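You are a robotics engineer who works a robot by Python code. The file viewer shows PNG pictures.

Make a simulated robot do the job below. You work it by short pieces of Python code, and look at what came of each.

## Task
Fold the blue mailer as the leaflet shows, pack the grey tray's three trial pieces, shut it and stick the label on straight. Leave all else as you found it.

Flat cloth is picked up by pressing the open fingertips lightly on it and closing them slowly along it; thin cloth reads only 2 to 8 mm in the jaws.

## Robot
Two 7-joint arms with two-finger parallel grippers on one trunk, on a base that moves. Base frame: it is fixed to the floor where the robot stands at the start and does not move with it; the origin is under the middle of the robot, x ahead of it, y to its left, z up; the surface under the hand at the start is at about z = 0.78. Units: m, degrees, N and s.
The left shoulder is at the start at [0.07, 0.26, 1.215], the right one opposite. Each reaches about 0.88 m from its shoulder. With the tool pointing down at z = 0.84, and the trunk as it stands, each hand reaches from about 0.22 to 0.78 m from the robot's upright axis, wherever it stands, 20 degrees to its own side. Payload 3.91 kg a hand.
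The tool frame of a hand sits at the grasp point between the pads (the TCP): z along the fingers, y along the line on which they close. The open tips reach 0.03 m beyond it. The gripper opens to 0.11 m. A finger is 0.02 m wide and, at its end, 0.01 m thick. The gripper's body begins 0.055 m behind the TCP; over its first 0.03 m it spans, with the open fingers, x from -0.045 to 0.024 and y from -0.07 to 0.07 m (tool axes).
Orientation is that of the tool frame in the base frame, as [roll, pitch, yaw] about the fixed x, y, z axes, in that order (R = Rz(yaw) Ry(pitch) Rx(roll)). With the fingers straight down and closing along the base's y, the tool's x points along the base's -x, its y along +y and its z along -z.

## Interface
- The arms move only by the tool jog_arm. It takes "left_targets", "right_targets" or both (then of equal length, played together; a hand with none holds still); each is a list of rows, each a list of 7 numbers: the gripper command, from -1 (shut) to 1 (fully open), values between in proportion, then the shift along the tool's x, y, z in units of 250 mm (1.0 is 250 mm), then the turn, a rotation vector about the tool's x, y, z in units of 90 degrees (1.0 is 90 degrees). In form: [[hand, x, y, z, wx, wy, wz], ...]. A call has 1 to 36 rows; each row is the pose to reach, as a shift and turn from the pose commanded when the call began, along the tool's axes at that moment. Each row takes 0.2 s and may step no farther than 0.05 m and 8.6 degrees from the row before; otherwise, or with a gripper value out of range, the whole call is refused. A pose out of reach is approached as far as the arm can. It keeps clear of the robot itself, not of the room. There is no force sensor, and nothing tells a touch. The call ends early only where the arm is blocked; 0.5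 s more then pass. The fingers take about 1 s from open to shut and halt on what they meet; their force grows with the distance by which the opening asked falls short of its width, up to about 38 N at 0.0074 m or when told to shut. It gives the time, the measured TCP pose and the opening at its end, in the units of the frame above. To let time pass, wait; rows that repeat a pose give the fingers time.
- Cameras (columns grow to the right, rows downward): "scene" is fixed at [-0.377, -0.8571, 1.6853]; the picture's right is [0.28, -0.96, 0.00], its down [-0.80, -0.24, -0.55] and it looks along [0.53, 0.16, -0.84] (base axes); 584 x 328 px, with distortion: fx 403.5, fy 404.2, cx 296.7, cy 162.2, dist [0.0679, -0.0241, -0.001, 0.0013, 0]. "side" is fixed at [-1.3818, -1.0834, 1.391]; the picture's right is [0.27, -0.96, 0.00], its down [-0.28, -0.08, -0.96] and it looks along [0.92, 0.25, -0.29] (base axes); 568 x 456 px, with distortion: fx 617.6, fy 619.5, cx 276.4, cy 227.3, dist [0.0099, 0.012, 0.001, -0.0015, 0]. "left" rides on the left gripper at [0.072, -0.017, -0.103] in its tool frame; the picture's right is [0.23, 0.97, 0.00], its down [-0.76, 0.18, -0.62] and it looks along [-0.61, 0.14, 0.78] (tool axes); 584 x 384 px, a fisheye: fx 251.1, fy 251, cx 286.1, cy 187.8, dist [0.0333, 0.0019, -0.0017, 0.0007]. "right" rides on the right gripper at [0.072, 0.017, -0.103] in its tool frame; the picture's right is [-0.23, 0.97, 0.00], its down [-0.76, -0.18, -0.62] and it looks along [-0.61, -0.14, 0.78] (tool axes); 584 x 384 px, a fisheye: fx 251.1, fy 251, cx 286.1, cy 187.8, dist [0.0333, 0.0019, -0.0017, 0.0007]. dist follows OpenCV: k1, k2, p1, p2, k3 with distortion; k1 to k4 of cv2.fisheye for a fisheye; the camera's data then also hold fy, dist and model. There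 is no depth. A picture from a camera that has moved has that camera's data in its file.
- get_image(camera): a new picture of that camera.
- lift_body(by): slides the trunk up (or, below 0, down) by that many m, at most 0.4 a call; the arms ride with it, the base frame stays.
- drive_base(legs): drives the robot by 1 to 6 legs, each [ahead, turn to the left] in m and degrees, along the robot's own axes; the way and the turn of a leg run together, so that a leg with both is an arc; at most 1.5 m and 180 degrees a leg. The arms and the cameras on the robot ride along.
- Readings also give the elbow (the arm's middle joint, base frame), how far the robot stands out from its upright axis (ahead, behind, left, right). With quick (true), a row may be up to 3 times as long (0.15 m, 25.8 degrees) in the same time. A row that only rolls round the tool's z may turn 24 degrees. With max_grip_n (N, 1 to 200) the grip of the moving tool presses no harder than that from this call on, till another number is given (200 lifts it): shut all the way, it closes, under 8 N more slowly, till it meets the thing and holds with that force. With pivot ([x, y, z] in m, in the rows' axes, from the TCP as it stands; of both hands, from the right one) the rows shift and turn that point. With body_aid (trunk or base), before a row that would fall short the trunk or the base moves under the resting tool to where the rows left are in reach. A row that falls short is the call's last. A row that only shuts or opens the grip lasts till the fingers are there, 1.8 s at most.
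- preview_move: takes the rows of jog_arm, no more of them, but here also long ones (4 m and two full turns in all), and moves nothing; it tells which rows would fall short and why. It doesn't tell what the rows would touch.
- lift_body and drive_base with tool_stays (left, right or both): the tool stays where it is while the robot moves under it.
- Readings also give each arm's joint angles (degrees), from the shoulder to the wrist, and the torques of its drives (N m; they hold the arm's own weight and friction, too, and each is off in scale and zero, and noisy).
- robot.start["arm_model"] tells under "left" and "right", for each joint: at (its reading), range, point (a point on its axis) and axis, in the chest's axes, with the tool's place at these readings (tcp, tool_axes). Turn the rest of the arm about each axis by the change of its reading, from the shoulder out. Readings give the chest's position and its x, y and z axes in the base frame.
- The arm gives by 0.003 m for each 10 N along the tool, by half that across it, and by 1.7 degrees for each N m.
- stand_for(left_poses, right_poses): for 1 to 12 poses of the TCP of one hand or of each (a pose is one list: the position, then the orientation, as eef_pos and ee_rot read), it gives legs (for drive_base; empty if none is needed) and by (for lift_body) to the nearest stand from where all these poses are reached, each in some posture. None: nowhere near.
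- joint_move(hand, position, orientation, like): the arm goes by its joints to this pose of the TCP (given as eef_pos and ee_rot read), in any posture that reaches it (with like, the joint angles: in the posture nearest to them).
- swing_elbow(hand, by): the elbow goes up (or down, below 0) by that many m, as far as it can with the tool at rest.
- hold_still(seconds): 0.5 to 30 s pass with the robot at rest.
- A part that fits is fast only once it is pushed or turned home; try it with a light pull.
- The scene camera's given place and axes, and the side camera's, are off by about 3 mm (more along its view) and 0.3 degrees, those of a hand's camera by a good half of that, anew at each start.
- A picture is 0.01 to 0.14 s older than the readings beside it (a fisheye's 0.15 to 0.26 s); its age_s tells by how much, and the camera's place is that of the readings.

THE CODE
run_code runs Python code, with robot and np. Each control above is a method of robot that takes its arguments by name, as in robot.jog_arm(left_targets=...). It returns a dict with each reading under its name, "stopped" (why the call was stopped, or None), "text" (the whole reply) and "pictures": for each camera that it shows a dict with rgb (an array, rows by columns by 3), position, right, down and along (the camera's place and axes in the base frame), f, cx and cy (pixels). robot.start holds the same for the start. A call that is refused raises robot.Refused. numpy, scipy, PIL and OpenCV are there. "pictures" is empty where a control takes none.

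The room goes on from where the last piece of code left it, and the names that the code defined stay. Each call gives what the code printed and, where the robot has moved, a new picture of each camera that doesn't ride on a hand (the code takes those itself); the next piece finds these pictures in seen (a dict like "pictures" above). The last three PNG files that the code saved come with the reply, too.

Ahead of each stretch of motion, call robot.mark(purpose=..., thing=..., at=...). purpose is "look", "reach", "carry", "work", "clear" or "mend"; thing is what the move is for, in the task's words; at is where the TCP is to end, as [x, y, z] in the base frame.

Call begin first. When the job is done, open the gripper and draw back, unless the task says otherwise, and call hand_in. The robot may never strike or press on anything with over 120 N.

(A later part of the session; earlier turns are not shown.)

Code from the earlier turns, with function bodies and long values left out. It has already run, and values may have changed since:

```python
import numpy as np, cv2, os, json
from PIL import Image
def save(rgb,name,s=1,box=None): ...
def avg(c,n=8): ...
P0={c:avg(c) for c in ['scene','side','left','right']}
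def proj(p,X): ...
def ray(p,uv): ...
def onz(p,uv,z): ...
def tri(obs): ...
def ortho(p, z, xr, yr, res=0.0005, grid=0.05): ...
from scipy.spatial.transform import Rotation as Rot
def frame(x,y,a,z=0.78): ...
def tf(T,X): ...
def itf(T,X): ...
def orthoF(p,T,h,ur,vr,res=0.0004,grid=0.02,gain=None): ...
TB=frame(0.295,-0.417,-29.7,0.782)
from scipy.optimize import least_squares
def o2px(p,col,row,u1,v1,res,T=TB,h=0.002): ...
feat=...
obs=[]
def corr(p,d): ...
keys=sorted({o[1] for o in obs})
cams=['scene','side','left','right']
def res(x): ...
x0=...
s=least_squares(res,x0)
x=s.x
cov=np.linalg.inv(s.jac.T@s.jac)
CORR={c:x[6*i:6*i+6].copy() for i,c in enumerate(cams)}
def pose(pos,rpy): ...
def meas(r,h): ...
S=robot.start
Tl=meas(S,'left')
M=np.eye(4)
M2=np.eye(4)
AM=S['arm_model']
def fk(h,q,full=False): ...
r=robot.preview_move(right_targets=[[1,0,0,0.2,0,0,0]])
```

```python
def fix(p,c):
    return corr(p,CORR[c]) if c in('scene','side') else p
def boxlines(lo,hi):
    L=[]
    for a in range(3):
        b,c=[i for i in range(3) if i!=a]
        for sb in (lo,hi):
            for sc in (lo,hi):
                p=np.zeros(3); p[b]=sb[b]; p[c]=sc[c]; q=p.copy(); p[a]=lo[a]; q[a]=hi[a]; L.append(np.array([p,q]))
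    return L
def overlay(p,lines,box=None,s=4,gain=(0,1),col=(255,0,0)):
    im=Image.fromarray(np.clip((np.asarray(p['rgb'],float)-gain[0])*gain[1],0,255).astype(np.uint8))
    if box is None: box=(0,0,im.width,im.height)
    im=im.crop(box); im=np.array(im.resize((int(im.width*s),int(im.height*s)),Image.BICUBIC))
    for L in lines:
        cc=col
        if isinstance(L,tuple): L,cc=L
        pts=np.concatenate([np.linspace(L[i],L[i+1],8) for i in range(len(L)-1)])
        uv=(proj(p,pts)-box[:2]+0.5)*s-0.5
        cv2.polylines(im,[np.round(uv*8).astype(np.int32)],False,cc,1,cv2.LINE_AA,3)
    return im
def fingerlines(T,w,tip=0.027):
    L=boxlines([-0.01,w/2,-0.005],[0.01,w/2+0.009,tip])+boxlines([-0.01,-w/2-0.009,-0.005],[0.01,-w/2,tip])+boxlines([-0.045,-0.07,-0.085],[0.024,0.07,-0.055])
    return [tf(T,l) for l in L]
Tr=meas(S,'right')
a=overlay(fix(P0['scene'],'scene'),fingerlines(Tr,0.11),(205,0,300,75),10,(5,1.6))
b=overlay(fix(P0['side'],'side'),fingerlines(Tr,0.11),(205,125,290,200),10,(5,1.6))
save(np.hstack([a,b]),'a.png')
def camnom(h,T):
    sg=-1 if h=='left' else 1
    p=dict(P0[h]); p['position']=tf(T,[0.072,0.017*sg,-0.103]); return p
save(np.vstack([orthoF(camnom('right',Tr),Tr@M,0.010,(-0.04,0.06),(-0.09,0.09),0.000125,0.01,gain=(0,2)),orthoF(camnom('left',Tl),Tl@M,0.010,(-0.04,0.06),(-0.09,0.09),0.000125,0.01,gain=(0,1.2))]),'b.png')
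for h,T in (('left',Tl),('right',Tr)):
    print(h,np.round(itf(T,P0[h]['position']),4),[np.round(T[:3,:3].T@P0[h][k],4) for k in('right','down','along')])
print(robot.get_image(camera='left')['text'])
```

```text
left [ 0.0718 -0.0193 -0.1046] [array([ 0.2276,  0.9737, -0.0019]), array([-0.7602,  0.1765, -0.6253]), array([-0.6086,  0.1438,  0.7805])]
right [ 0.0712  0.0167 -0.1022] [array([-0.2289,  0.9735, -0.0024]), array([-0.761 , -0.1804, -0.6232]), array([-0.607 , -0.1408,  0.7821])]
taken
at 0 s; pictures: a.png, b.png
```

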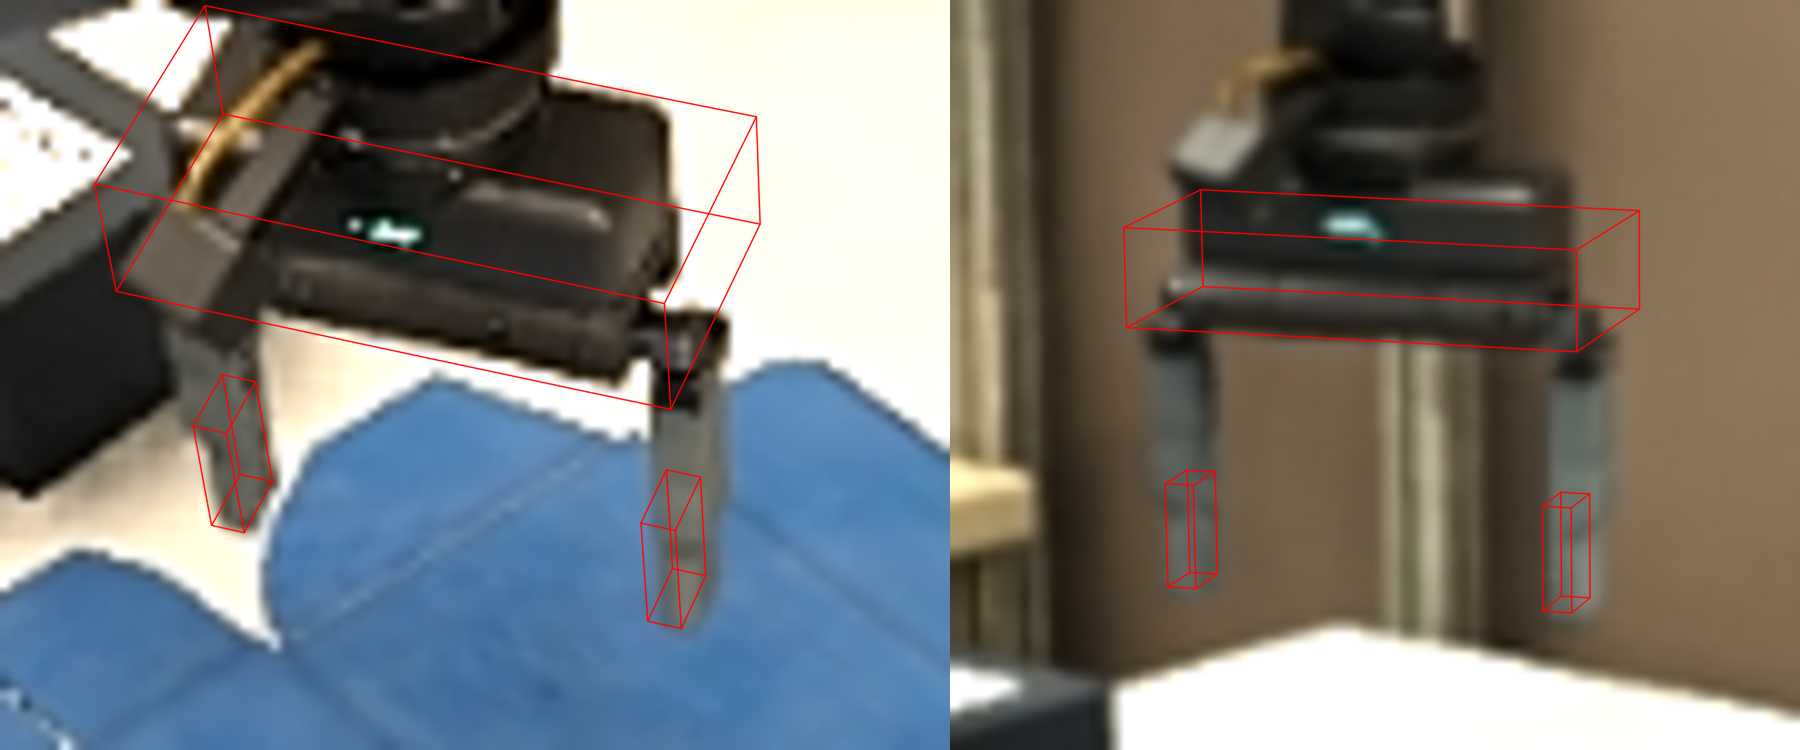

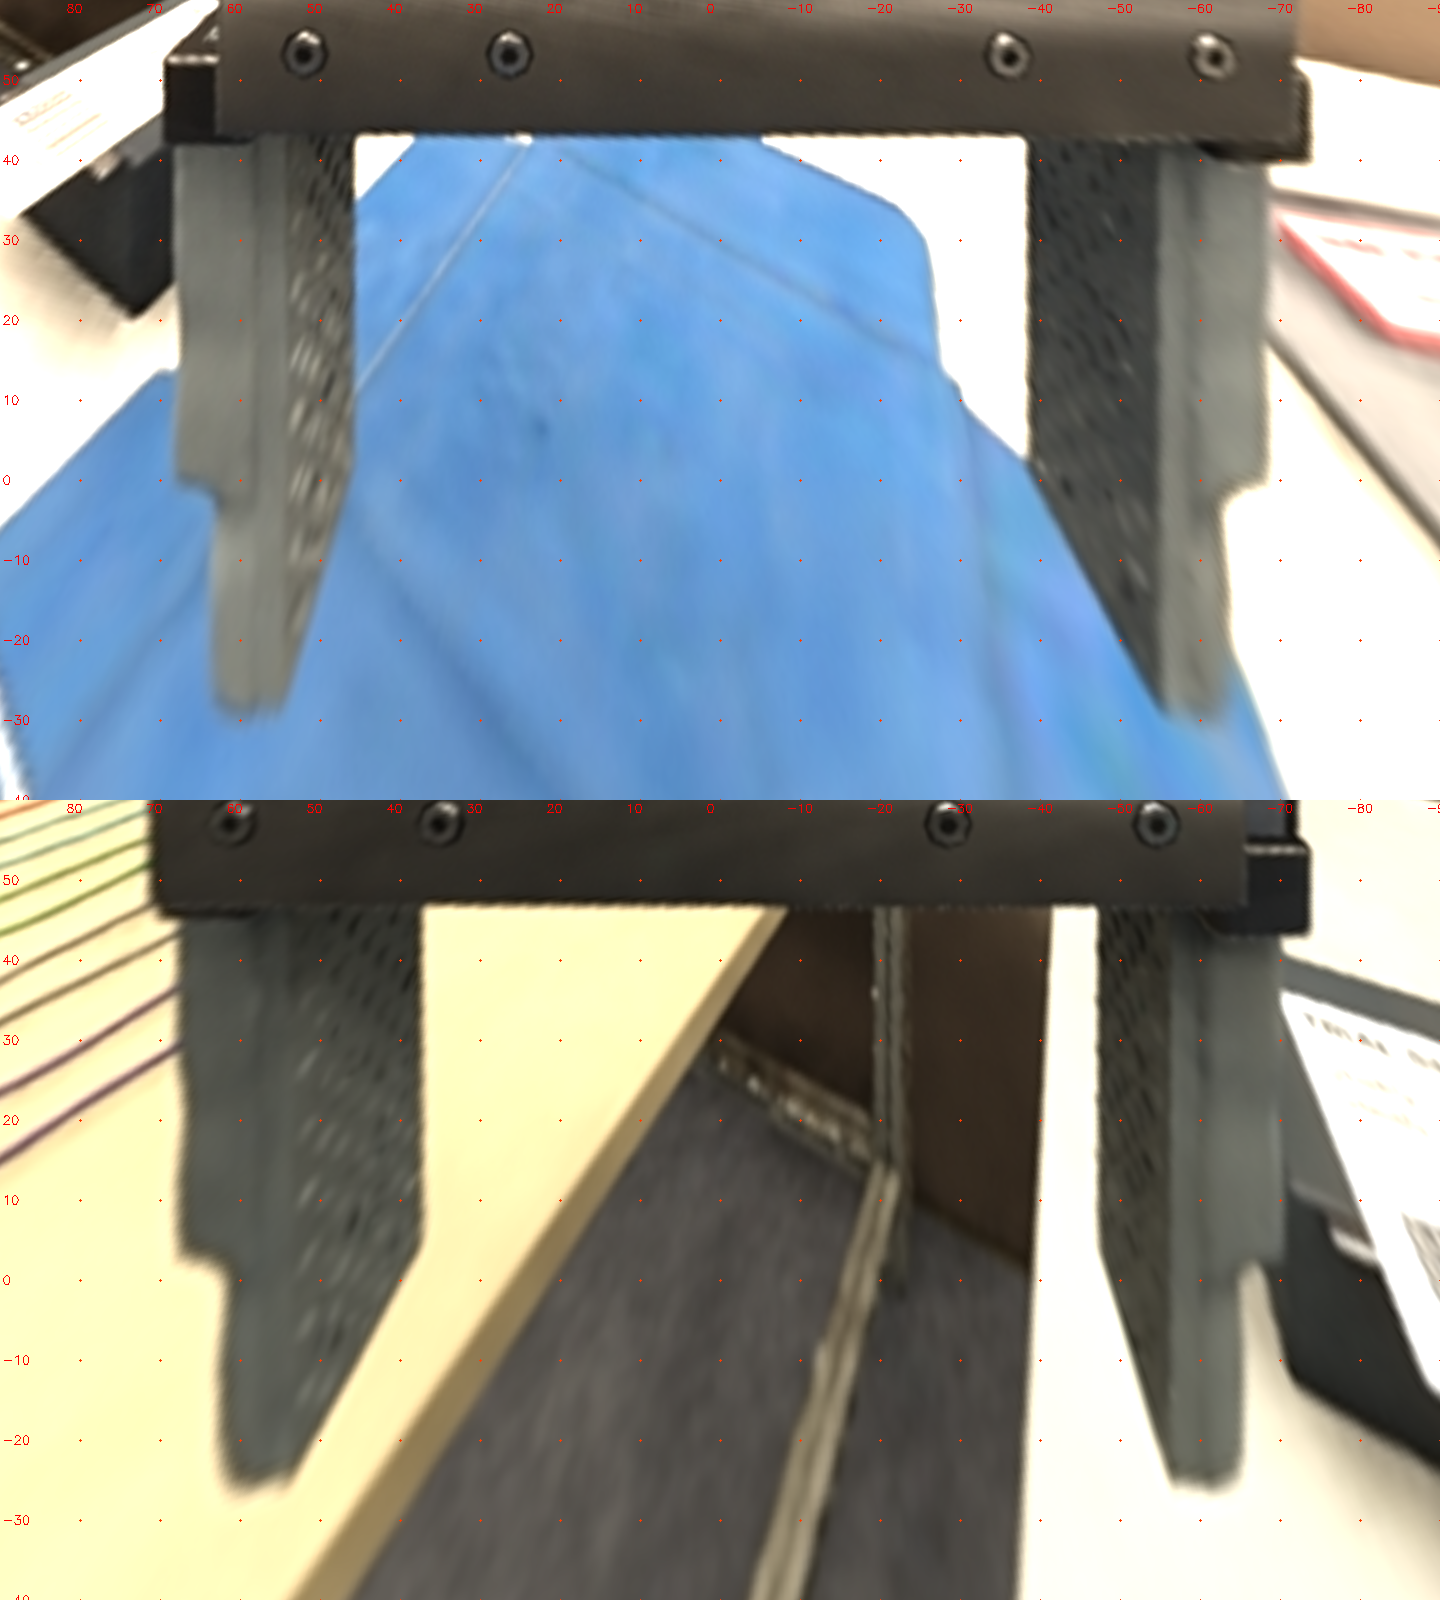

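```python
TB0=frame(0.295,-0.417,-29.7,0.780); TB0[:3,3]=tf(TB0,[0.001,-0.0008,0])
sc=fix(P0['scene'],'scene'); sd=fix(P0['side'],'side')
def a3(c,r): return np.array([(c+.5)/3-.5,(r+.5)/3-.5])
def s8(c,r): return np.array([300+(c+.5)/8-.5,160+(r+.5)/8-.5])
LEAF=[]
for n,a,b in [('TL',(1108,263),(372,68)),('TR',(1688,630),(1585,275)),('BR',(1395,933),(1262,1290)),('BL',(950,575),(82,912))]:
    X,e=tri([(sc,a3(*a)),(sd,s8(*b))]); LEAF.append(X); print(n,X.round(3),itf(TB0,X).round(3),e)
def s7(c,r): return np.array([80+(c+.5)/7-.5,170+(r+.5)/7-.5])
def h25(c,r): return np.array([(c+.5)/2.5-.5,(r+.5)/2.5-.5])
lf=corr(P0['left'],CORR['left'])
LAB=[]
for n,a,b,c in [('nearL',(524,68),(655,187),(333,295)),('nearR',(573,103),(760,215),(219,231)),('farR',(656,46),(925,163),(190,388)),('farL',(604,16),(820,137),(288,443))]:
    X,e=tri([(sc,a3(*a)),(sd,s7(*b)),(lf,h25(*c))]); LAB.append(X); print(n,X.round(4),itf(TB0,X).round(4),e)
for uv in [(267,215),(720,586),(935,765),(1218,982)]: print('edge',itf(TB0,onz(sc,a3(*uv),0.78)).round(4))
def ori(z,x):
    z=np.array(z,float); z/=np.linalg.norm(z); x=np.array(x,float); x-=z*(x@z); x/=np.linalg.norm(x); return np.column_stack([x,np.cross(z,x),z])
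def mk(p,Rm):
    T=np.eye(4); T[:3,:3]=Rm; T[:3,3]=p; return T
def Rx(a): return Rot.from_euler('x',a,degrees=True).as_matrix()
def Ry(a): return Rot.from_euler('y',a,degrees=True).as_matrix()
def Rz(a): return Rot.from_euler('z',a,degrees=True).as_matrix()
DOWN=ori([0,0,-1],[-1,0,0])
def ik(h,T,q0=None,n=12,seed=0,w=0.02):
    rg=np.array(AM[h]['range']); mid=rg.mean(1); hw=(rg[:,1]-rg[:,0])/2; rs=np.random.RandomState(seed); out=[]
    def f(q,ref):
        E=fk(h,q); return np.r_[(E[:3,3]-T[:3,3])*1000,Rot.from_matrix(E[:3,:3]@T[:3,:3].T).as_rotvec()*300,0.6*((q-mid)/hw)**3,w*(q-ref)*(q0 is not None)]
    for i in range(1 if q0 is not None else n):
        st=np.clip(q0,rg[:,0]+.01,rg[:,1]-.01) if q0 is not None else mid+hw*rs.uniform(-.7,.7,7)
        s=least_squares(f,st,bounds=(rg[:,0],rg[:,1]),args=(st,),max_nfev=60)
        out.append((s.cost,np.linalg.norm(s.fun[:6]),s.x))
    out.sort(key=lambda t:t[0]); return out[0][2],out[0][1]
tests={'Rfront':('right',[-.163,-.09,.022],DOWN),'Lhold':('left',[-.01,.04,.03],DOWN),'Rdust':('right',[.243,-.185,.027],DOWN),'Rdust45':('right',[.243,-.15,.04],Rx(45)@DOWN),
'Rside':('right',[0,-.29,.027],DOWN),'Rside70':('right',[0,-.15,.09],Rx(70)@DOWN),'Rstr':('right',[0,-.115,.045],DOWN),'Lside70':('left',[0,.15,.09],Rx(-70)@DOWN)}
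import time; t0=time.time()
for us,zc in [(-.40,1.215),(-.45,1.215),(-.45,1.3)]:
    C=frame(us,0,0,zc-0.78); print(us,zc)
    for k,(h,p,Rm) in tests.items():
        T=np.linalg.inv(C)@mk(p,Rm); q,e=ik(h,T,n=4); print('  ',k,q.round(0),round(e,1),'elbow',tf(C,fk(h,q,True)[1][3]).round(2))
print(time.time()-t0)
```

```text
TL [ 0.25  -0.837  1.046] [ 0.168 -0.386  0.266] [array([-0.5,  0. ]), array([ 0.4, -0. ])]
TR [ 0.062 -1.211  1.045] [ 0.19  -0.804  0.265] [array([ 0.8, -0. ]), array([-0.5,  0.2])]
BR [-0.071 -1.145  0.784] [ 0.042 -0.812  0.004] [array([-0., -0.]), array([ 0., -0.])]
BL [ 0.116 -0.769  0.786] [ 0.018 -0.394  0.006] [array([-0.2, -0. ]), array([0.2, 0. ])]
nearL [ 0.5297 -0.1953  0.8538] [0.093  0.3096 0.0738] [array([-0.6,  0.2]), array([0.3, 0.2]), array([-0.7,  1.1])]
nearR [ 0.4984 -0.265   0.8531] [0.1004 0.2336 0.0731] [array([-0.3, -0.2]), array([ 0.4, -0. ]), array([ 0.4, -0.5])]
farR [ 0.6034 -0.3112  0.8557] [0.2145 0.2455 0.0757] [array([-0.8, -0.3]), array([0.7, 0.2]), array([ 0. , -0.1])]
farL [ 0.6326 -0.2406  0.8563] [0.2048 0.3213 0.0763] [array([-0.5, -0.4]), array([0.2, 0.6]), array([-0.7,  0.4])]
edge [-0.1865  0.3847  0.    ]
edge [-0.1275 -0.2655  0.    ]
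edge [-0.1067 -0.5019  0.    ]
edge [-0.0737 -0.7477  0.    ]
-0.4 1.215
   Rfront [  52.   13. -132.  139.   84. -115.   55.] 24.1 elbow [-0.05 -0.33  0.19]
   Lhold [   8.   -6.  -34.  110.   -0. -115.   35.] 36.0 elbow [-0.25  0.21  0.07]
   Rdust [  82.    8. -110.   46.  -69.    9.  131.] 0.0 elbow [ 0.04 -0.28  0.37]
   Rdust45 [ 71.  22. -89.  47. -54.  32. 118.] 0.0 elbow [ 0.01 -0.37  0.32]
   Rside [  84.   43. -115.  119.  -66.  -18.  163.] 0.0 elbow [-0.04 -0.5   0.39]
   Rside70 [ 32.  53. -57. 111. -38.  20. 129.] 0.0 elbow [-0.19 -0.55  0.23]
   Rstr [ 71.  21. -92. 108. -84. -17. 172.] 37.0 elbow [ 0.01 -0.37  0.32]
   Lside70 [ 33.  54. -59. 111. -37.  20. 129.] 0.0 elbow [-0.18  0.55  0.24]
-0.45 1.215
   Rfront [  -7.    5.  -38.  129.   -0. -115.   38.] 37.5 elbow [-0.4  -0.28  0.06]
   Lhold [ 72.   7. -93.  91. -84. -17. 172.] 16.9 elbow [-0.02  0.28  0.32]
   Rdust [ 56.  -2.  -2.  34. -36. -90.  39.] 0.0 elbow [-0.05 -0.24  0.25]
   Rdust45 [  75.   10. -117.   24.  -31.   59.  134.] 0.0 elbow [-0.02 -0.3   0.33]
   Rside [  84.   41. -113.  109.  -66.  -13.  156.] 0.0 elbow [-0.08 -0.49  0.39]
   Rside70 [ 47.  52. -74. 103. -30.  26. 132.] 0.0 elbow [-0.19 -0.54  0.27]
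   Rstr [ 75.  18. -94. 101. -84. -15. 172.] 8.4 elbow [-0.02 -0.35  0.34]
   Lside70 [ 47.  52. -74. 103. -30.  26. 132.] 0.0 elbow [-0.19  0.54  0.27]
-0.45 1.3
   Rfront [  -1.   12.  -51.  117.   21. -109.   32.] 0.0 elbow [-0.36 -0.31  0.14]
   Lhold [  16.   -4.  -41.   91.   25. -107.   16.] 0.0 elbow [-0.26  0.21  0.16]
   Rdust [ 59.  -6.  -3.  10.   0. -69.   7.] 5.4 elbow [-0.04 -0.22  0.35]
   Rdust45 [  64.    5. -131.   10.    0.   64.  157.] 19.1 elbow [-0.05 -0.27  0.34]
   Rside [  66.   40. -101.   96.  -66.  -21.  144.] 0.0 elbow [-0.1  -0.48  0.39]
   Rside70 [ 40.  45. -73.  89. -32.  30. 120.] 0.0 elbow [-0.19 -0.51  0.31]
   Rstr [  14.    1.  -32.   98.   23. -111.    9.] 0.0 elbow [-0.26 -0.25  0.16]
   Lside70 [ 40.  45. -73.  89. -32.  30. 120.] 0.0 elbow [-0.19  0.51  0.31]
7.049899339675903
at 0 s; pictures: none, as the robot has not moved
```

```python
def rodr(a,th):
    K=np.array([[0,-a[2],a[1]],[a[2],0,-a[0]],[-a[1],a[0],0]])
    return np.eye(3)+np.sin(th)[:,None,None]*K+(1-np.cos(th))[:,None,None]*(K@K)
KM={}
for h in ('left','right'):
    E,p,a=fk(h,[0]*7,True); KM[h]=(E,p,a/np.linalg.norm(a,axis=1)[:,None])
RG=np.array(AM['left']['range'])
def fkb(h,Q):
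    E,p,a=KM[h]; n=len(Q); Rm=np.tile(np.eye(3),(n,1,1)); t=np.zeros((n,3)); Ps=[];As=[]
    for i in range(7):
        Ps.append(Rm@p[i]+t); As.append(Rm@a[i]); Ri=rodr(a[i],np.radians(Q[:,i]))
        t=t+np.einsum('nij,nj->ni',Rm,p[i]-Ri@p[i]); Rm=Rm@Ri
    return Rm@E[:3,3]+t,Rm@E[:3,:3],np.stack(Ps,1),np.stack(As,1)
def ikb(h,Ts,Q,it=40,ns=0.0):
    Q=Q.copy(); mid=RG.mean(1); hw=(RG[:,1]-RG[:,0])/2
    for k in range(it):
        x,Rm,Ps,As=fkb(h,Q)
        e=np.concatenate([Ts[:,:3,3]-x,0.3*Rot.from_matrix(Ts[:,:3,:3]@Rm.transpose(0,2,1)).as_rotvec()],1)
        J=np.concatenate([np.cross(As,x[:,None]-Ps),0.3*As],2).transpose(0,2,1)
        Ji=J.transpose(0,2,1)@np.linalg.inv(J@J.transpose(0,2,1)+(1e-3 if k<it-10 else 1e-5)*np.eye(6))
        d=np.einsum('nij,nj->ni',Ji,e)
        if ns and k<it-8:
            g=-ns*((Q-mid)/hw)**7
            d+=g-np.einsum('nij,nj->ni',Ji@J,g)
        d*=np.minimum(1,0.5/np.maximum(np.abs(d).max(1),1e-9))[:,None]
        Q=np.clip(Q+np.degrees(d),RG[:,0],RG[:,1])
    return Q,np.linalg.norm(e,axis=1)
def margin(Q): return np.minimum(Q-RG[:,0],RG[:,1]-Q).min(-1)
def best(h,T,n=60):
    rs=np.random.RandomState(1); Q=RG.mean(1)+(RG[:,1]-RG[:,0])/2*rs.uniform(-.8,.8,(n,7))
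    Q,e=ikb(h,np.tile(T,(n,1,1)),Q,50,0.3); m=np.where(e<1e-3,margin(Q),-e*1000); i=m.argmax(); return Q[i],m[i]
tests['Rdust_in']=('right',[.2,-.15,.04],Rx(45)@Ry(-20)@DOWN)
tests['Rback']=('right',[.06,-.11,.07],Rx(50)@DOWN)
t0=time.time()
for us in (-.30,-.35,-.40,-.45):
  for zc in (1.25,1.32,1.39):
    C=frame(us,0,0,zc-0.78); print(us,zc,' '.join('%s:%d'%(k,best(h,np.linalg.inv(C)@mk(p,Rm))[1]) for k,(h,p,Rm) in tests.items()))
print(time.time()-t0)
```

```text
-0.3 1.25 Rfront:0 Lhold:16 Rdust:13 Rdust45:36 Rside:0 Rside70:23 Rstr:16 Lside70:23 Rdust_in:41 Rback:25
-0.3 1.32 Rfront:13 Lhold:11 Rdust:16 Rdust45:41 Rside:16 Rside70:36 Rstr:6 Lside70:36 Rdust_in:52 Rback:36
-0.3 1.39 Rfront:26 Lhold:21 Rdust:28 Rdust45:44 Rside:25 Rside70:50 Rstr:18 Lside70:50 Rdust_in:58 Rback:48
-0.35 1.25 Rfront:8 Lhold:13 Rdust:13 Rdust45:33 Rside:7 Rside70:30 Rstr:8 Lside70:30 Rdust_in:46 Rback:33
-0.35 1.32 Rfront:12 Lhold:8 Rdust:23 Rdust45:38 Rside:17 Rside70:42 Rstr:5 Lside70:42 Rdust_in:54 Rback:43
-0.35 1.39 Rfront:25 Lhold:21 Rdust:26 Rdust45:19 Rside:23 Rside70:56 Rstr:18 Lside70:56 Rdust_in:54 Rback:52
-0.4 1.25 Rfront:12 Lhold:5 Rdust:21 Rdust45:31 Rside:14 Rside70:38 Rstr:-2 Lside70:38 Rdust_in:47 Rback:36
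-0.4 1.32 Rfront:15 Lhold:9 Rdust:24 Rdust45:18 Rside:17 Rside70:50 Rstr:6 Lside70:50 Rdust_in:54 Rback:45
-0.4 1.39 Rfront:23 Lhold:18 Rdust:-22 Rdust45:-31 Rside:23 Rside70:56 Rstr:19 Lside70:56 Rdust_in:47 Rback:51
-0.45 1.25 Rfront:16 Lhold:-1 Rdust:21 Rdust45:13 Rside:14 Rside70:46 Rstr:-3 Lside70:46 Rdust_in:49 Rback:39
-0.45 1.32 Rfront:10 Lhold:11 Rdust:-22 Rdust45:-34 Rside:17 Rside70:50 Rstr:10 Lside70:50 Rdust_in:48 Rback:44
-0.45 1.39 Rfront:22 Lhold:17 Rdust:-50 Rdust45:-72 Rside:23 Rside70:56 Rstr:19 Lside70:56 Rdust_in:25 Rback:49
3.1650960445404053
at 0 s; pictures: none, as the robot has not moved
```

```python
for n,uv,z in [('leg1 foot',(527,580),0.0),('leg2 foot',(420,490),0.0),('column front R',(372,767),0.3),('column back R',(312,872),0.3),('rim front',(505,680),0.3)]:
    X=onz(sc,a3(*uv),z); print(n,X.round(3),itf(TB0,X).round(3))
for n,uv in [('leg1',(128,420)),('leg2',(82,378))]:
    X=onz(sd,uv,0); print(n,X.round(3),itf(TB0,X).round(3))
def drive_sim(s,legs):
    x,y,a=s
    for d,t in legs:
        if abs(t)<1e-6: x+=d*np.cos(np.radians(a)); y+=d*np.sin(np.radians(a))
        else:
            R_=d/np.radians(t); x+=R_*(np.sin(np.radians(a+t))-np.sin(np.radians(a))); y-=R_*(np.cos(np.radians(a+t))-np.cos(np.radians(a))); a+=t
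    return np.array([x,y,a])
goal=np.r_[tf(TB0,[-0.345,0,0])[:2],-29.7]; print(goal)
s0=np.array([0,0,0.])
for back in (0.15,0.2,0.25):
    s=least_squares(lambda x:(drive_sim(s0,[[-back,0],[0,x[0]],[x[1],x[2]]])-goal)*[100,100,1],[-60,.3,30]); print(back,s.x.round(3))
L=[tf(np.eye(4),l) for l in boxlines([-0.2,-0.08,0.3],[-0.1,0.08,1.2])]
save(np.hstack([overlay(sd,L,None,2,(0,1.4)),]),'a.png')
print(robot.stand_for(left_poses=[list(tf(TB0,[0,0.29,0.03]))+[180,0,150.3],list(tf(TB0,[0,0.0,0.03]))+[180,0,150.3]],right_poses=[list(tf(TB0,[0.243,-0.185,0.03]))+[180,0,150.3],list(tf(TB0,[-0.163,-0.09,0.03]))+[180,0,150.3]])['text'])
```

```text
leg1 foot [ 0.348 -0.056  0.   ] [-0.134  0.34  -0.78 ]
leg2 foot [ 0.451  0.184 -0.   ] [-0.163  0.6   -0.78 ]
column front R [-0.059 -0.138  0.3  ] [-0.447  0.068 -0.48 ]
column back R [-0.184 -0.137  0.3  ] [-0.556  0.007 -0.48 ]
rim front [ 0.084 -0.235  0.3  ] [-0.274  0.054 -0.48 ]
leg1 [ 0.421 -0.014  0.   ] [-0.091  0.413 -0.78 ]
leg2 [0.641 0.318 0.   ] [-0.065  0.81  -0.78 ]
[-4.20560790e-03 -2.47257123e-01 -2.97000000e+01]
0.15 [-89.249   0.3    59.549]
0.2 [-73.551   0.323  43.851]
0.25 [-60.64    0.353  30.94 ]
legs: [[0.0, -90.0], [0.3, 0.0], [0.0, 90.0]]
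by: 0.1
at 0 s; pictures: scene, side, a.png
```

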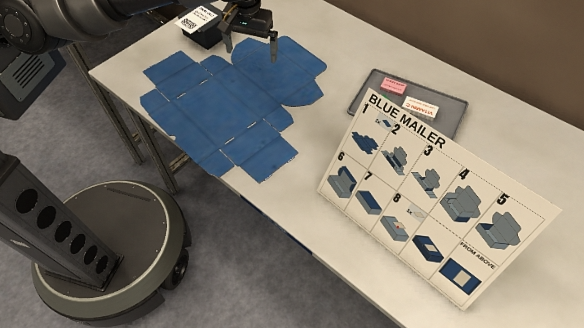

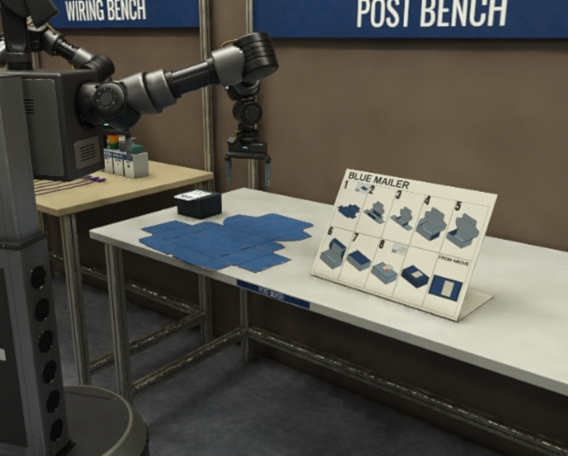

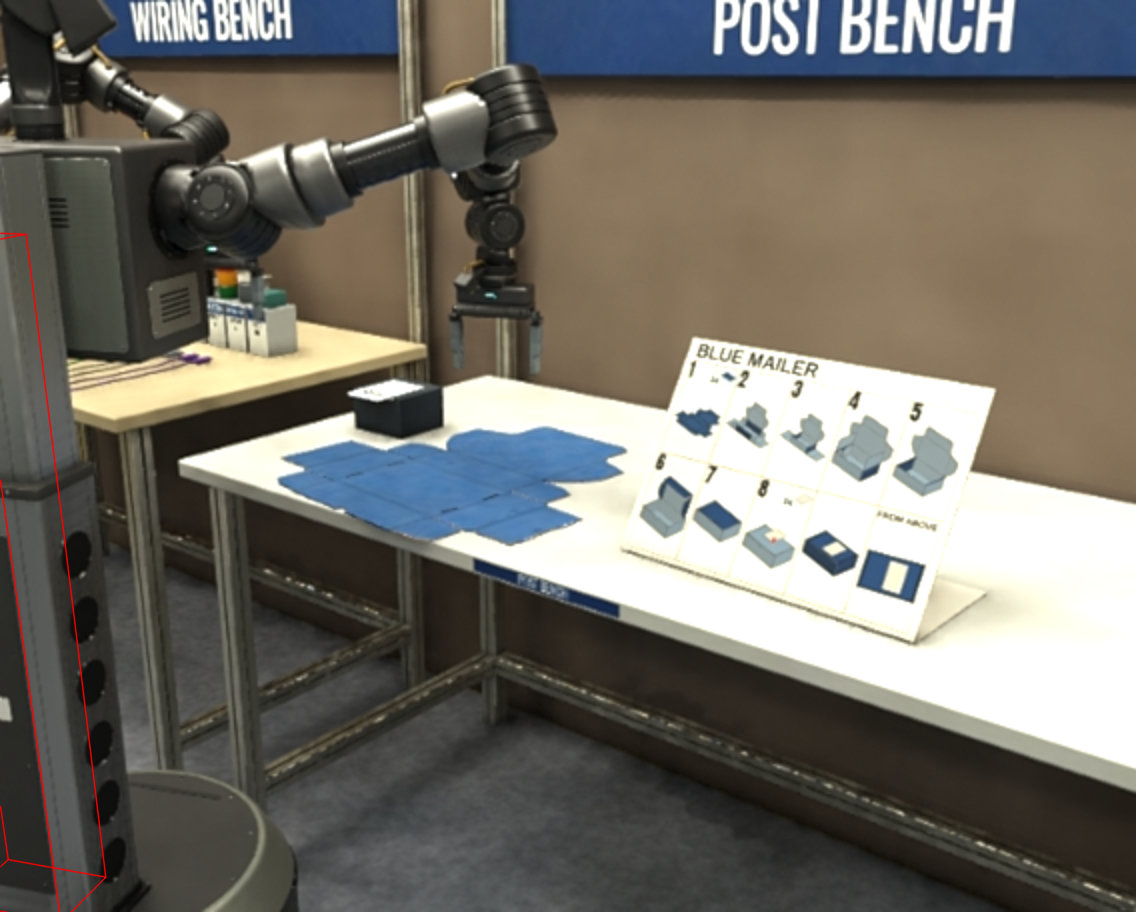

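```python
def brief(r):
    print('t',r.get('time_s'),'stopped',r['stopped'])
    for h in('left','right'):
        if h+'_eef_pos' in r: print(' ',h,'box',(itf(TB,r[h+'_eef_pos'])*1000).round(1),'w',r[h+'_width'],'q',r[h+' joint angles'] if h+' joint angles' in r else r[h+'_joint angles'])
TB=TB0.copy()
robot.mark(purpose='reach',thing='blue mailer',at=[0.39,-0.485,1.196])
r=robot.lift_body(by=0.175); brief(r)
r=robot.drive_base(legs=[[0,-91],[0.247,0],[0,61.3]]); print(r['text']); LAST=r
P1={c:avg(c,4) for c in ['left','right']}
save(P1['left']['rgb'],'a.png',2.5); save(P1['right']['rgb'],'b.png',2.5)
```

```text
t 2.8 stopped None
  left box [-59.5 433.2 416.4] w 0.1099 q [122.0, -5.3, -119.8, 102.0, -51.7, 24.8, -162.7]
  right box [109.2 -54.9 377.8] w 0.1099 q [-25.0, 112.4, 10.8, 120.3, -66.2, 9.7, 129.3]
time_s: 11.3
left_eef_pos: [0.3834, -0.4833, 1.1962]
left_ee_rot: [180.0, 0.0, 149.9]
left_width: 0.1099
left_joint angles: [121.9, -5.3, -119.8, 101.9, -51.8, 24.8, -162.8]
left_joint torques: [20.98, 5.12, 5.77, -2.87, -0.08, -0.05, 0.01]
left_elbow: [0.4368, -0.2707, 1.5741]
right_eef_pos: [0.0469, -0.8747, 1.1592]
right_ee_rot: [-180.0, -0.1, 149.9]
right_width: 0.1099
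right_joint angles: [-24.9, 112.4, 10.8, 120.4, -66.3, 9.7, 129.5]
right_joint torques: [10.68, 16.79, 8.28, -1.38, 0.39, -0.16, -0.17]
right_elbow: [-0.1703, -0.8508, 1.515]
trunk travel left (down, up): [-0.899, 0.041]
robot x, y, heading: [-0.0044, -0.2458, -29.9]
stands out: [0.506, 0.284, 0.323, 0.69]
chest position: [-0.0063, -0.2451, 1.39]
chest axes: [[0.8651, -0.5017, 0.0001], [0.5017, 0.8651, 0.0008], [-0.0005, -0.0007, 1.0]]
at 11 s; pictures: scene, side, a.png, b.png
```

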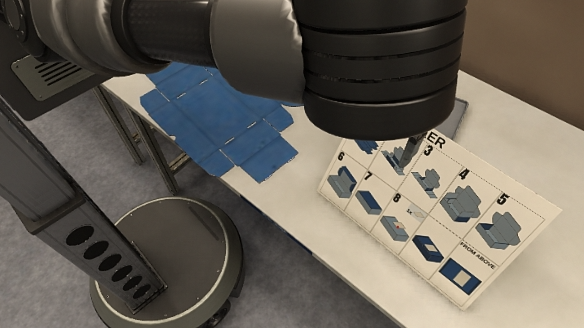

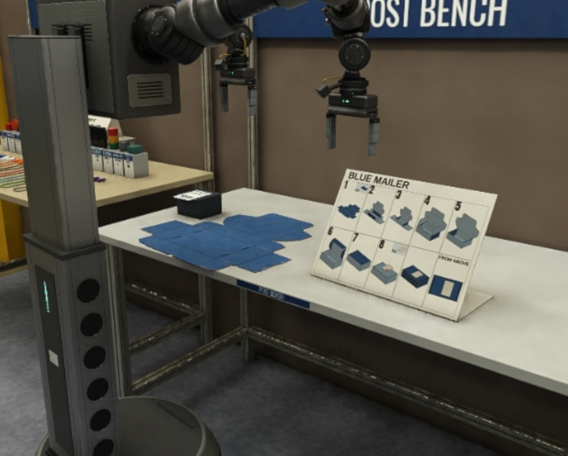

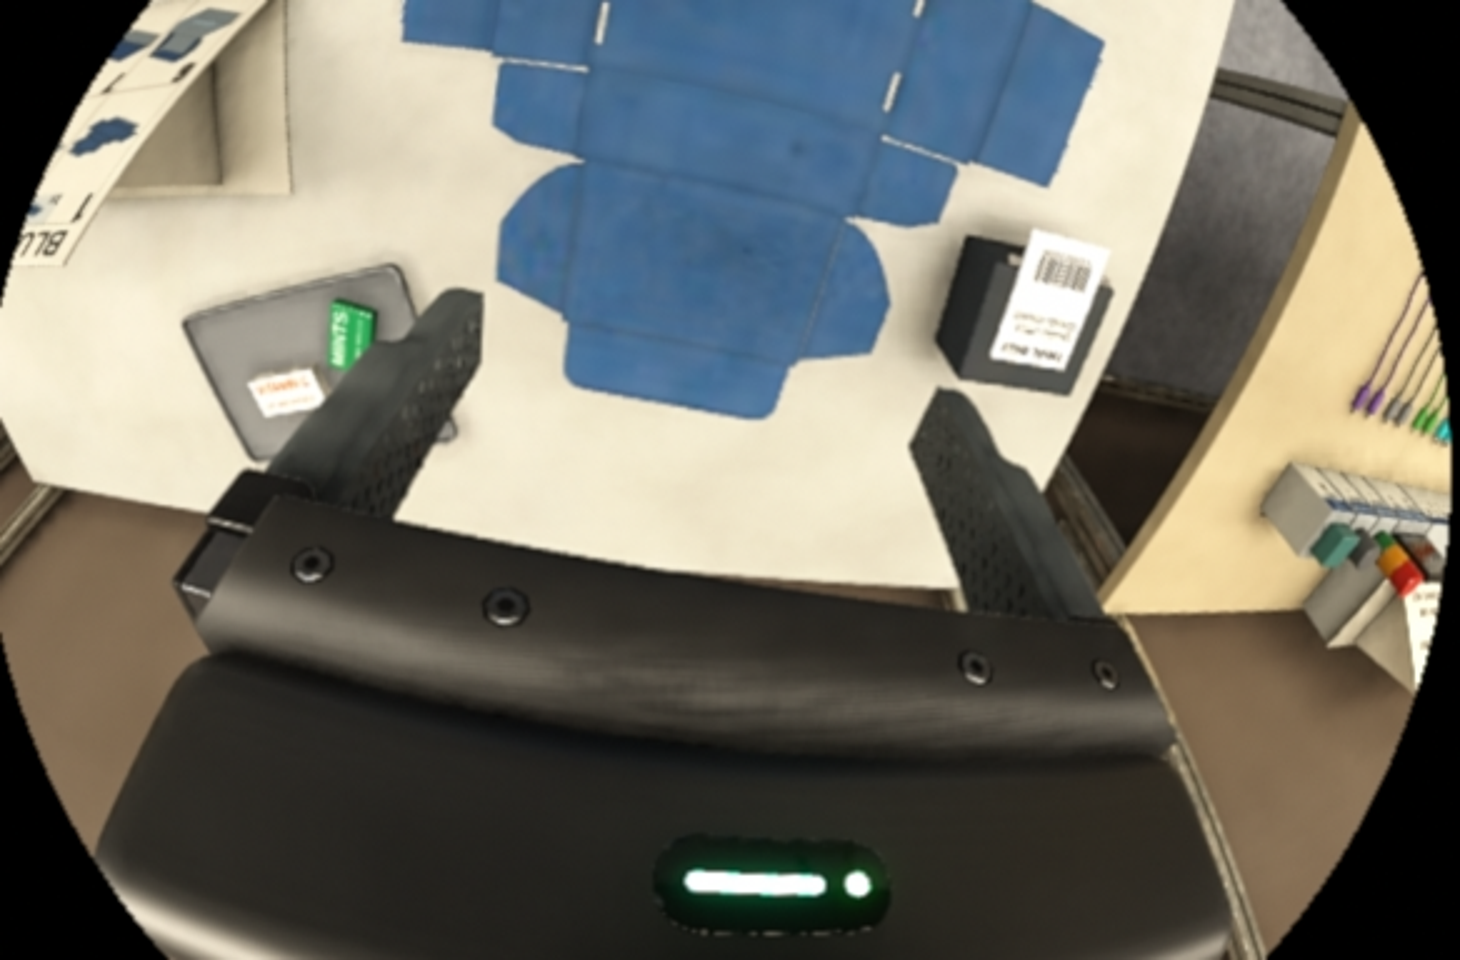

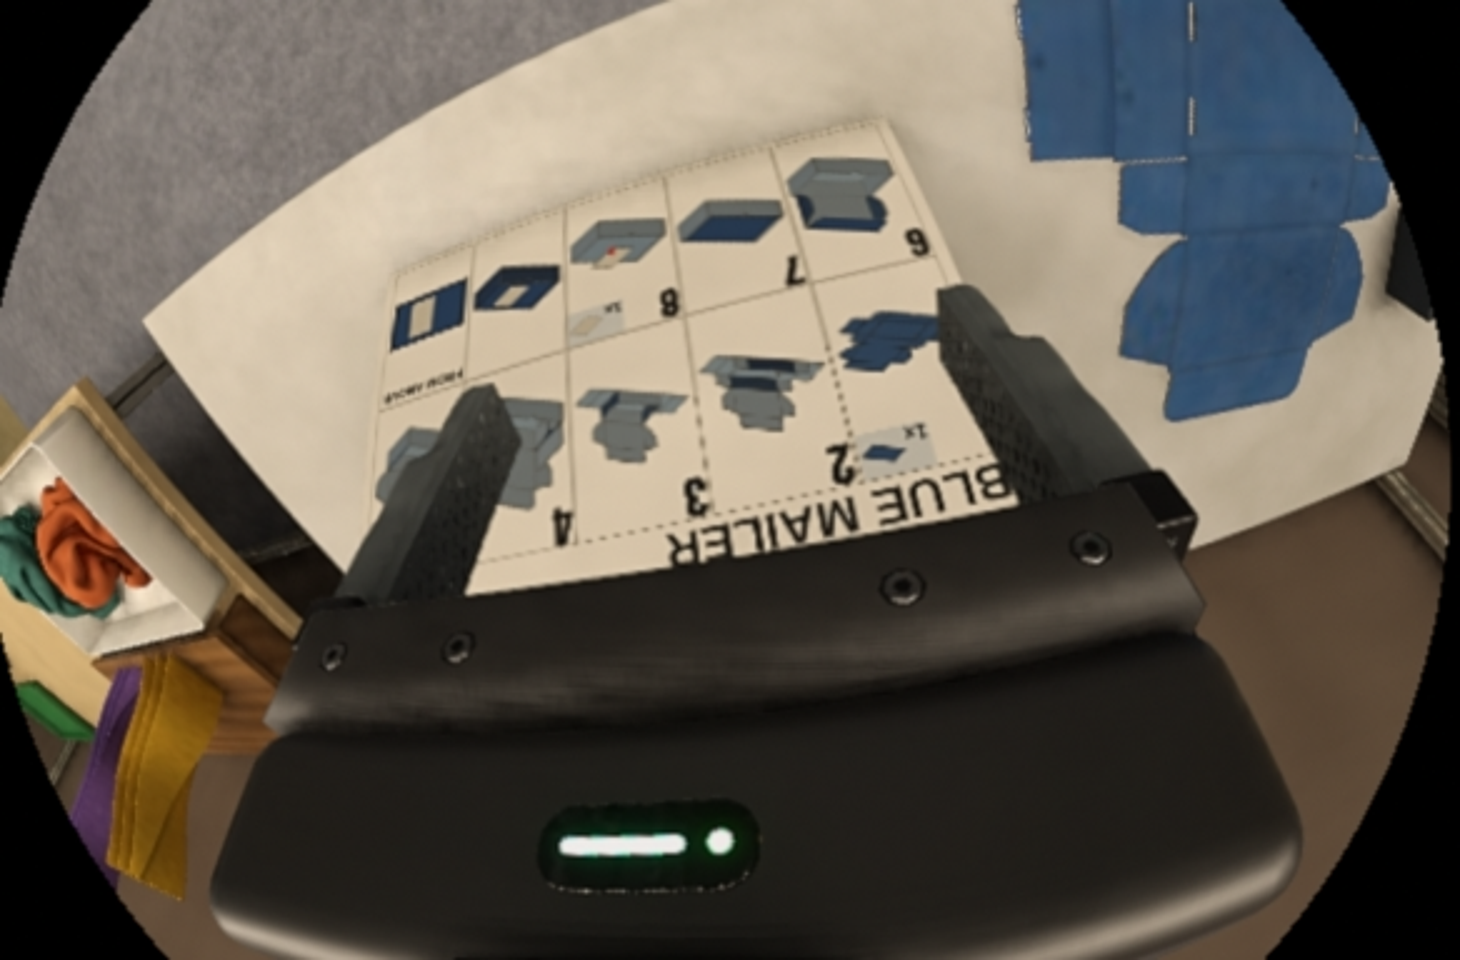

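```python
mm=1e-3
def panels():
    Pn={}
    def add(n,par,out,hp,d): Pn[n]=(par,np.array([[u*mm,v*mm,0.002] for u,v in out+out[:1]]),None if hp is None else np.array([hp[0]*mm,hp[1]*mm,0.001]),None if d is None else np.cross([d[0],d[1],0],[0,0,1.]))
    add('base',None,[(76,119.5),(76,-119.5),(-76,-119.5),(-76,119.5)],None,None)
    add('F','base',[(-76,116.5),(-151,116.5),(-151,10),(-141,0),(-151,-10),(-151,-116.5),(-76,-116.5)],(-76,0),(-1,0))
    add('B','base',[(76,116.5),(150.5,116.5),(150.5,-116.5),(76,-116.5)],(76,0),(1,0))
    add('lid','B',[(150.5,109),(298,109),(298,-109),(150.5,-109)],(150.5,0),(1,0))
    add('tuck','lid',[(298,103.5),(348,103.5),(361,98),(366,85),(366,-85),(361,-98),(348,-103.5),(298,-103.5)],(298,0),(1,0))
    for s,k in((1,'L'),(-1,'R')):
        for e,w in((-1,'F'),(1,'B')):
            add('e'+w+k,w,[(e*79.5,s*116.5),(e*79.5,s*189),(e*132.5,s*189),(e*145,s*163),(e*148,s*116.5)],(0,s*116.5),(0,s))
        add('o'+k,'base',[(76,s*119.5),(76,s*196),(-76,s*196),(-76,s*119.5)],(0,s*119.5),(0,s))
        add('s'+k,'o'+k,[(72.5,s*196),(72.5,s*202),(-72.5,s*202),(-72.5,s*196)],(0,s*196),(0,s))
        add('i'+k,'s'+k,[(72.5,s*202),(70,s*275),(54,s*275),(53,s*278),(28,s*278),(27,s*275),(-27,s*275),(-28,s*278),(-53,s*278),(-54,s*275),(-70,s*275),(-72.5,s*202)],(0,s*202),(0,s))
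        add('d'+k,'lid',[(153,s*109),(157,s*123),(170,s*141),(190,s*158),(216,s*175),(270,s*175),(291,s*109)],(0,s*109),(0,s))
        for e in(-1,1): add('slot%s%d'%(k,e),'base',[(e*25,s*112),(e*56,s*112),(e*56,s*116),(e*25,s*116)],None,None)
    return Pn
PN=panels()
def ptf(n,A):
    par,out,hp,ax=PN[n]; T=np.eye(4) if par is None else ptf(par,A)
    if hp is not None:
        Rm=Rot.from_rotvec(ax*np.radians(A.get(n,0))).as_matrix(); T=T@mk(hp-Rm@hp,Rm)
    return T
def blank(A,T=None,only=None):
    T=TB if T is None else T
    return [tf(T@ptf(n,A),PN[n][1]) for n in PN if only is None or n in only]
ANG={}
def qof(r,h): return np.array(r[h+'_joint angles'])
def chest(r):
    T=np.eye(4); T[:3,:3]=Rot.from_matrix(np.array(r['chest axes'])).as_matrix(); T[:3,3]=r['chest position']; return T
CMD={}; GR={'left':0.11,'right':0.11}
for h in('left','right'):
    T=meas(LAST,h); Tk=chest(LAST)@fk(h,qof(LAST,h)); pc=P1[h]['position']-T[:3,:3]@[0.072,0.017*(1 if h=='right' else -1),-0.103]
    print(h,T[:3,3],Tk[:3,3].round(4),pc.round(4)); T[:3,3]=(T[:3,3]+Tk[:3,3]+pc)/3; CMD[h]=T
def cur(h): return np.linalg.inv(TB)@CMD[h]
def interp(A,B,s):
    rv=Rot.from_matrix(A[:3,:3].T@B[:3,:3]).as_rotvec()
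    return mk(A[:3,3]*(1-s)+B[:3,3]*s,A[:3,:3]@Rot.from_rotvec(rv*s).as_matrix())
def dist(A,B): return np.linalg.norm(A[:3,3]-B[:3,3]),np.degrees(Rot.from_matrix(A[:3,:3].T@B[:3,:3]).magnitude())
def path(h,wps,v=0.04,w=7.5,n=None,blend=0.0,ease=True):
    """wps: list of (T in box frame, width or None[, step in m per row]); gives rows (T,width)"""
    pts=[(cur(h),GR[h])]; cost=[0]
    for wp in wps:
        T=wp[0]; g=pts[-1][1] if len(wp)<2 or wp[1] is None else wp[1]; vv=wp[2] if len(wp)>2 else v
        d,a=dist(pts[-1][0],T); cost.append(cost[-1]+max(d/vv,a/w,abs(g-pts[-1][1])/0.03,1e-3)); pts.append((T,g))
    cost=np.array(cost); tot=cost[-1]
    def at(c):
        c=min(max(c,0),tot); i=min(np.searchsorted(cost,c,'right')-1,len(pts)-2); s=(c-cost[i])/(cost[i+1]-cost[i])
        return interp(pts[i][0],pts[i+1][0],s),pts[i][1]*(1-s)+pts[i+1][1]*s
    if n is None: n=int(np.ceil(tot+(1 if ease and tot>2 else 0)))
    sp=np.ones(n)
    if ease and n>3: sp[0]=sp[-1]=0.5
    cs=np.cumsum(sp)/sp.sum()*tot; out=[]
    for c in cs:
        b=min(blend,c,tot-c)
        if b>1e-6:
            T0,g=at(c); A=at(c-b)[0]; B=at(c+b)[0]; out.append((interp(T0,interp(A,B,.5),.5),g))
        else: out.append(at(c))
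    return out
def rows(h,pl):
    T0=np.linalg.inv(CMD[h]); out=[]
    for T,g in pl:
        D=T0@TB@T
        out.append([float(np.clip(2*g/0.11-1,-1,1))]+[float(x) for x in D[:3,3]/0.25]+[float(x) for x in np.degrees(Rot.from_matrix(D[:3,:3]).as_rotvec())/90])
    return out
def pad(L,R_):
    if L and R_:
        n=max(len(L),len(R_)); L=L+[L[-1]]*(n-len(L)); R_=R_+[R_[-1]]*(n-len(R_))
    return L,R_
def kwr(L,R_):
    L,R_=pad(L,R_); kw={}
    if L: kw['left_targets']=rows('left',L)
    if R_: kw['right_targets']=rows('right',R_)
    return kw
def pv(L=None,R=None):
    r=robot.preview_move(**kwr(L,R)); print('preview:',r['text']); return r['text'].startswith('every row')
LOG=[]
def go(L=None,R=None,check=True,**k):
    global LAST
    if check and not pv(L,R): raise RuntimeError('not in reach')
    r=robot.jog_arm(**kwr(L,R),**k); LAST=r
    for h,pl in(('left',L),('right',R)):
        if pl: CMD[h]=TB@pl[-1][0]; GR[h]=pl[-1][1]
    LOG.append((r,{h:CMD[h].copy() for h in CMD})); status(r); return r
def status(r):
    print('t',r['time_s'],'stopped',r['stopped'],'chest z',r['chest position'][2])
    extra=[l for l in r['text'].split('\n') if not l.startswith(('time_s','left_','right_','trunk travel','robot x','stands out','chest '))]
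    if extra: print('  !!',extra)
    for h in('left','right'):
        T=meas(r,h); Tk=chest(r)@fk(h,qof(r,h)); Rb=TB[:3,:3].T
        print(' ',h,'cmd',(cur(h)[:3,3]*1e3).round(1),'err',(Rb@(T[:3,3]-CMD[h][:3,3])*1e3).round(1),'fk',(Rb@(Tk[:3,3]-CMD[h][:3,3])*1e3).round(1),'rot',np.degrees(Rb@Rot.from_matrix(T[:3,:3]@CMD[h][:3,:3].T).as_rotvec()).round(1),'w',r[h+'_width'])
        print('     q',qof(r,h).round(0),'tq',r[h+'_joint torques'])
def sim(h,pl,q=None,ns=0.15,verbose=True):
    q=qof(LAST,h) if q is None else np.array(q,float); Ci=np.linalg.inv(chest(LAST))@TB; out=[]
    for T,g in pl:
        Q,e=ikb(h,(Ci@T)[None],q[None],16,ns); q=Q[0]; out.append((q,e[0]))
    if verbose: print(h,'end q',q.round(0),'min margin',round(min(margin(o[0]) for o in out)),'max err',round(max(o[1] for o in out)*1e3,1),'elbow',itf(Ci,fkb(h,q[None])[2][0,3]).round(2))
    return out
TIP=0.028
def tipT(p,Rm,off=(0,0,0)):
    """TCP pose that puts the tool point (0,0,TIP)+off at p (mm)"""
    return mk(np.array(p,float)*mm-Rm@(np.array([0,0,TIP])+np.array(off)*mm),Rm)
Lp=path('left',[(tipT([-10,45,35],DOWN),0.08)])
Rp=path('right',[(tipT([-120,-250,200],Rx(15)@DOWN),0.03),(tipT([-175,-90,40],Rx(15)@DOWN),0.0)],blend=2)
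print(len(Lp),len(Rp)); sim('left',Lp); sim('right',Rp); pv(Lp,Rp)
Ci=np.linalg.inv(chest(LAST))@TB
print(best('left',Ci@Lp[-1][0]),best('right',Ci@Rp[-1][0]))
save(overlay(P1['left'],blank({}),(60,0,500,200),4),'a.png')
```

```text
left [ 0.3834 -0.4833  1.1962] [ 0.3947 -0.0249  1.1966] [ 0.3851 -0.4831  1.1958]
right [ 0.0469 -0.8747  1.1592] [ 0.5671 -0.5119  1.1602] [ 0.0476 -0.8743  1.1593]
11 14
left end q [  65.  -23. -147.   70.  -54.   -3. -172.] min margin 0 max err 437.6 elbow [-0.25  0.37  0.44]
right end q [ 130.  147. -147.  144.  -75.  -73.  115.] min margin 0 max err 429.3 elbow [-0.01 -0.37  0.39]
preview: left hand would fall short: row 11, 12, 13, 14 (row 11: joint 2, 7 at its end (1 is at the shoulder); short by 0.016 m and 0.0 degrees; another posture of the arm reaches the last pose; with body_aid the robot looks for a place from which the rows are in reach)
(array([ 10.7378848 , -23.        , -71.56934261,  52.37976283,
        -9.14278324, -86.0988092 ,  23.78296876]), np.float64(-131.23937108822082)) (array([-37.82367585,  37.88830911, -75.67757713, 123.87672053,
        62.87934855, -45.42963826,  75.41395949]), np.float64(20.123279467747068))
at 11 s; pictures: scene, side, a.png
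```

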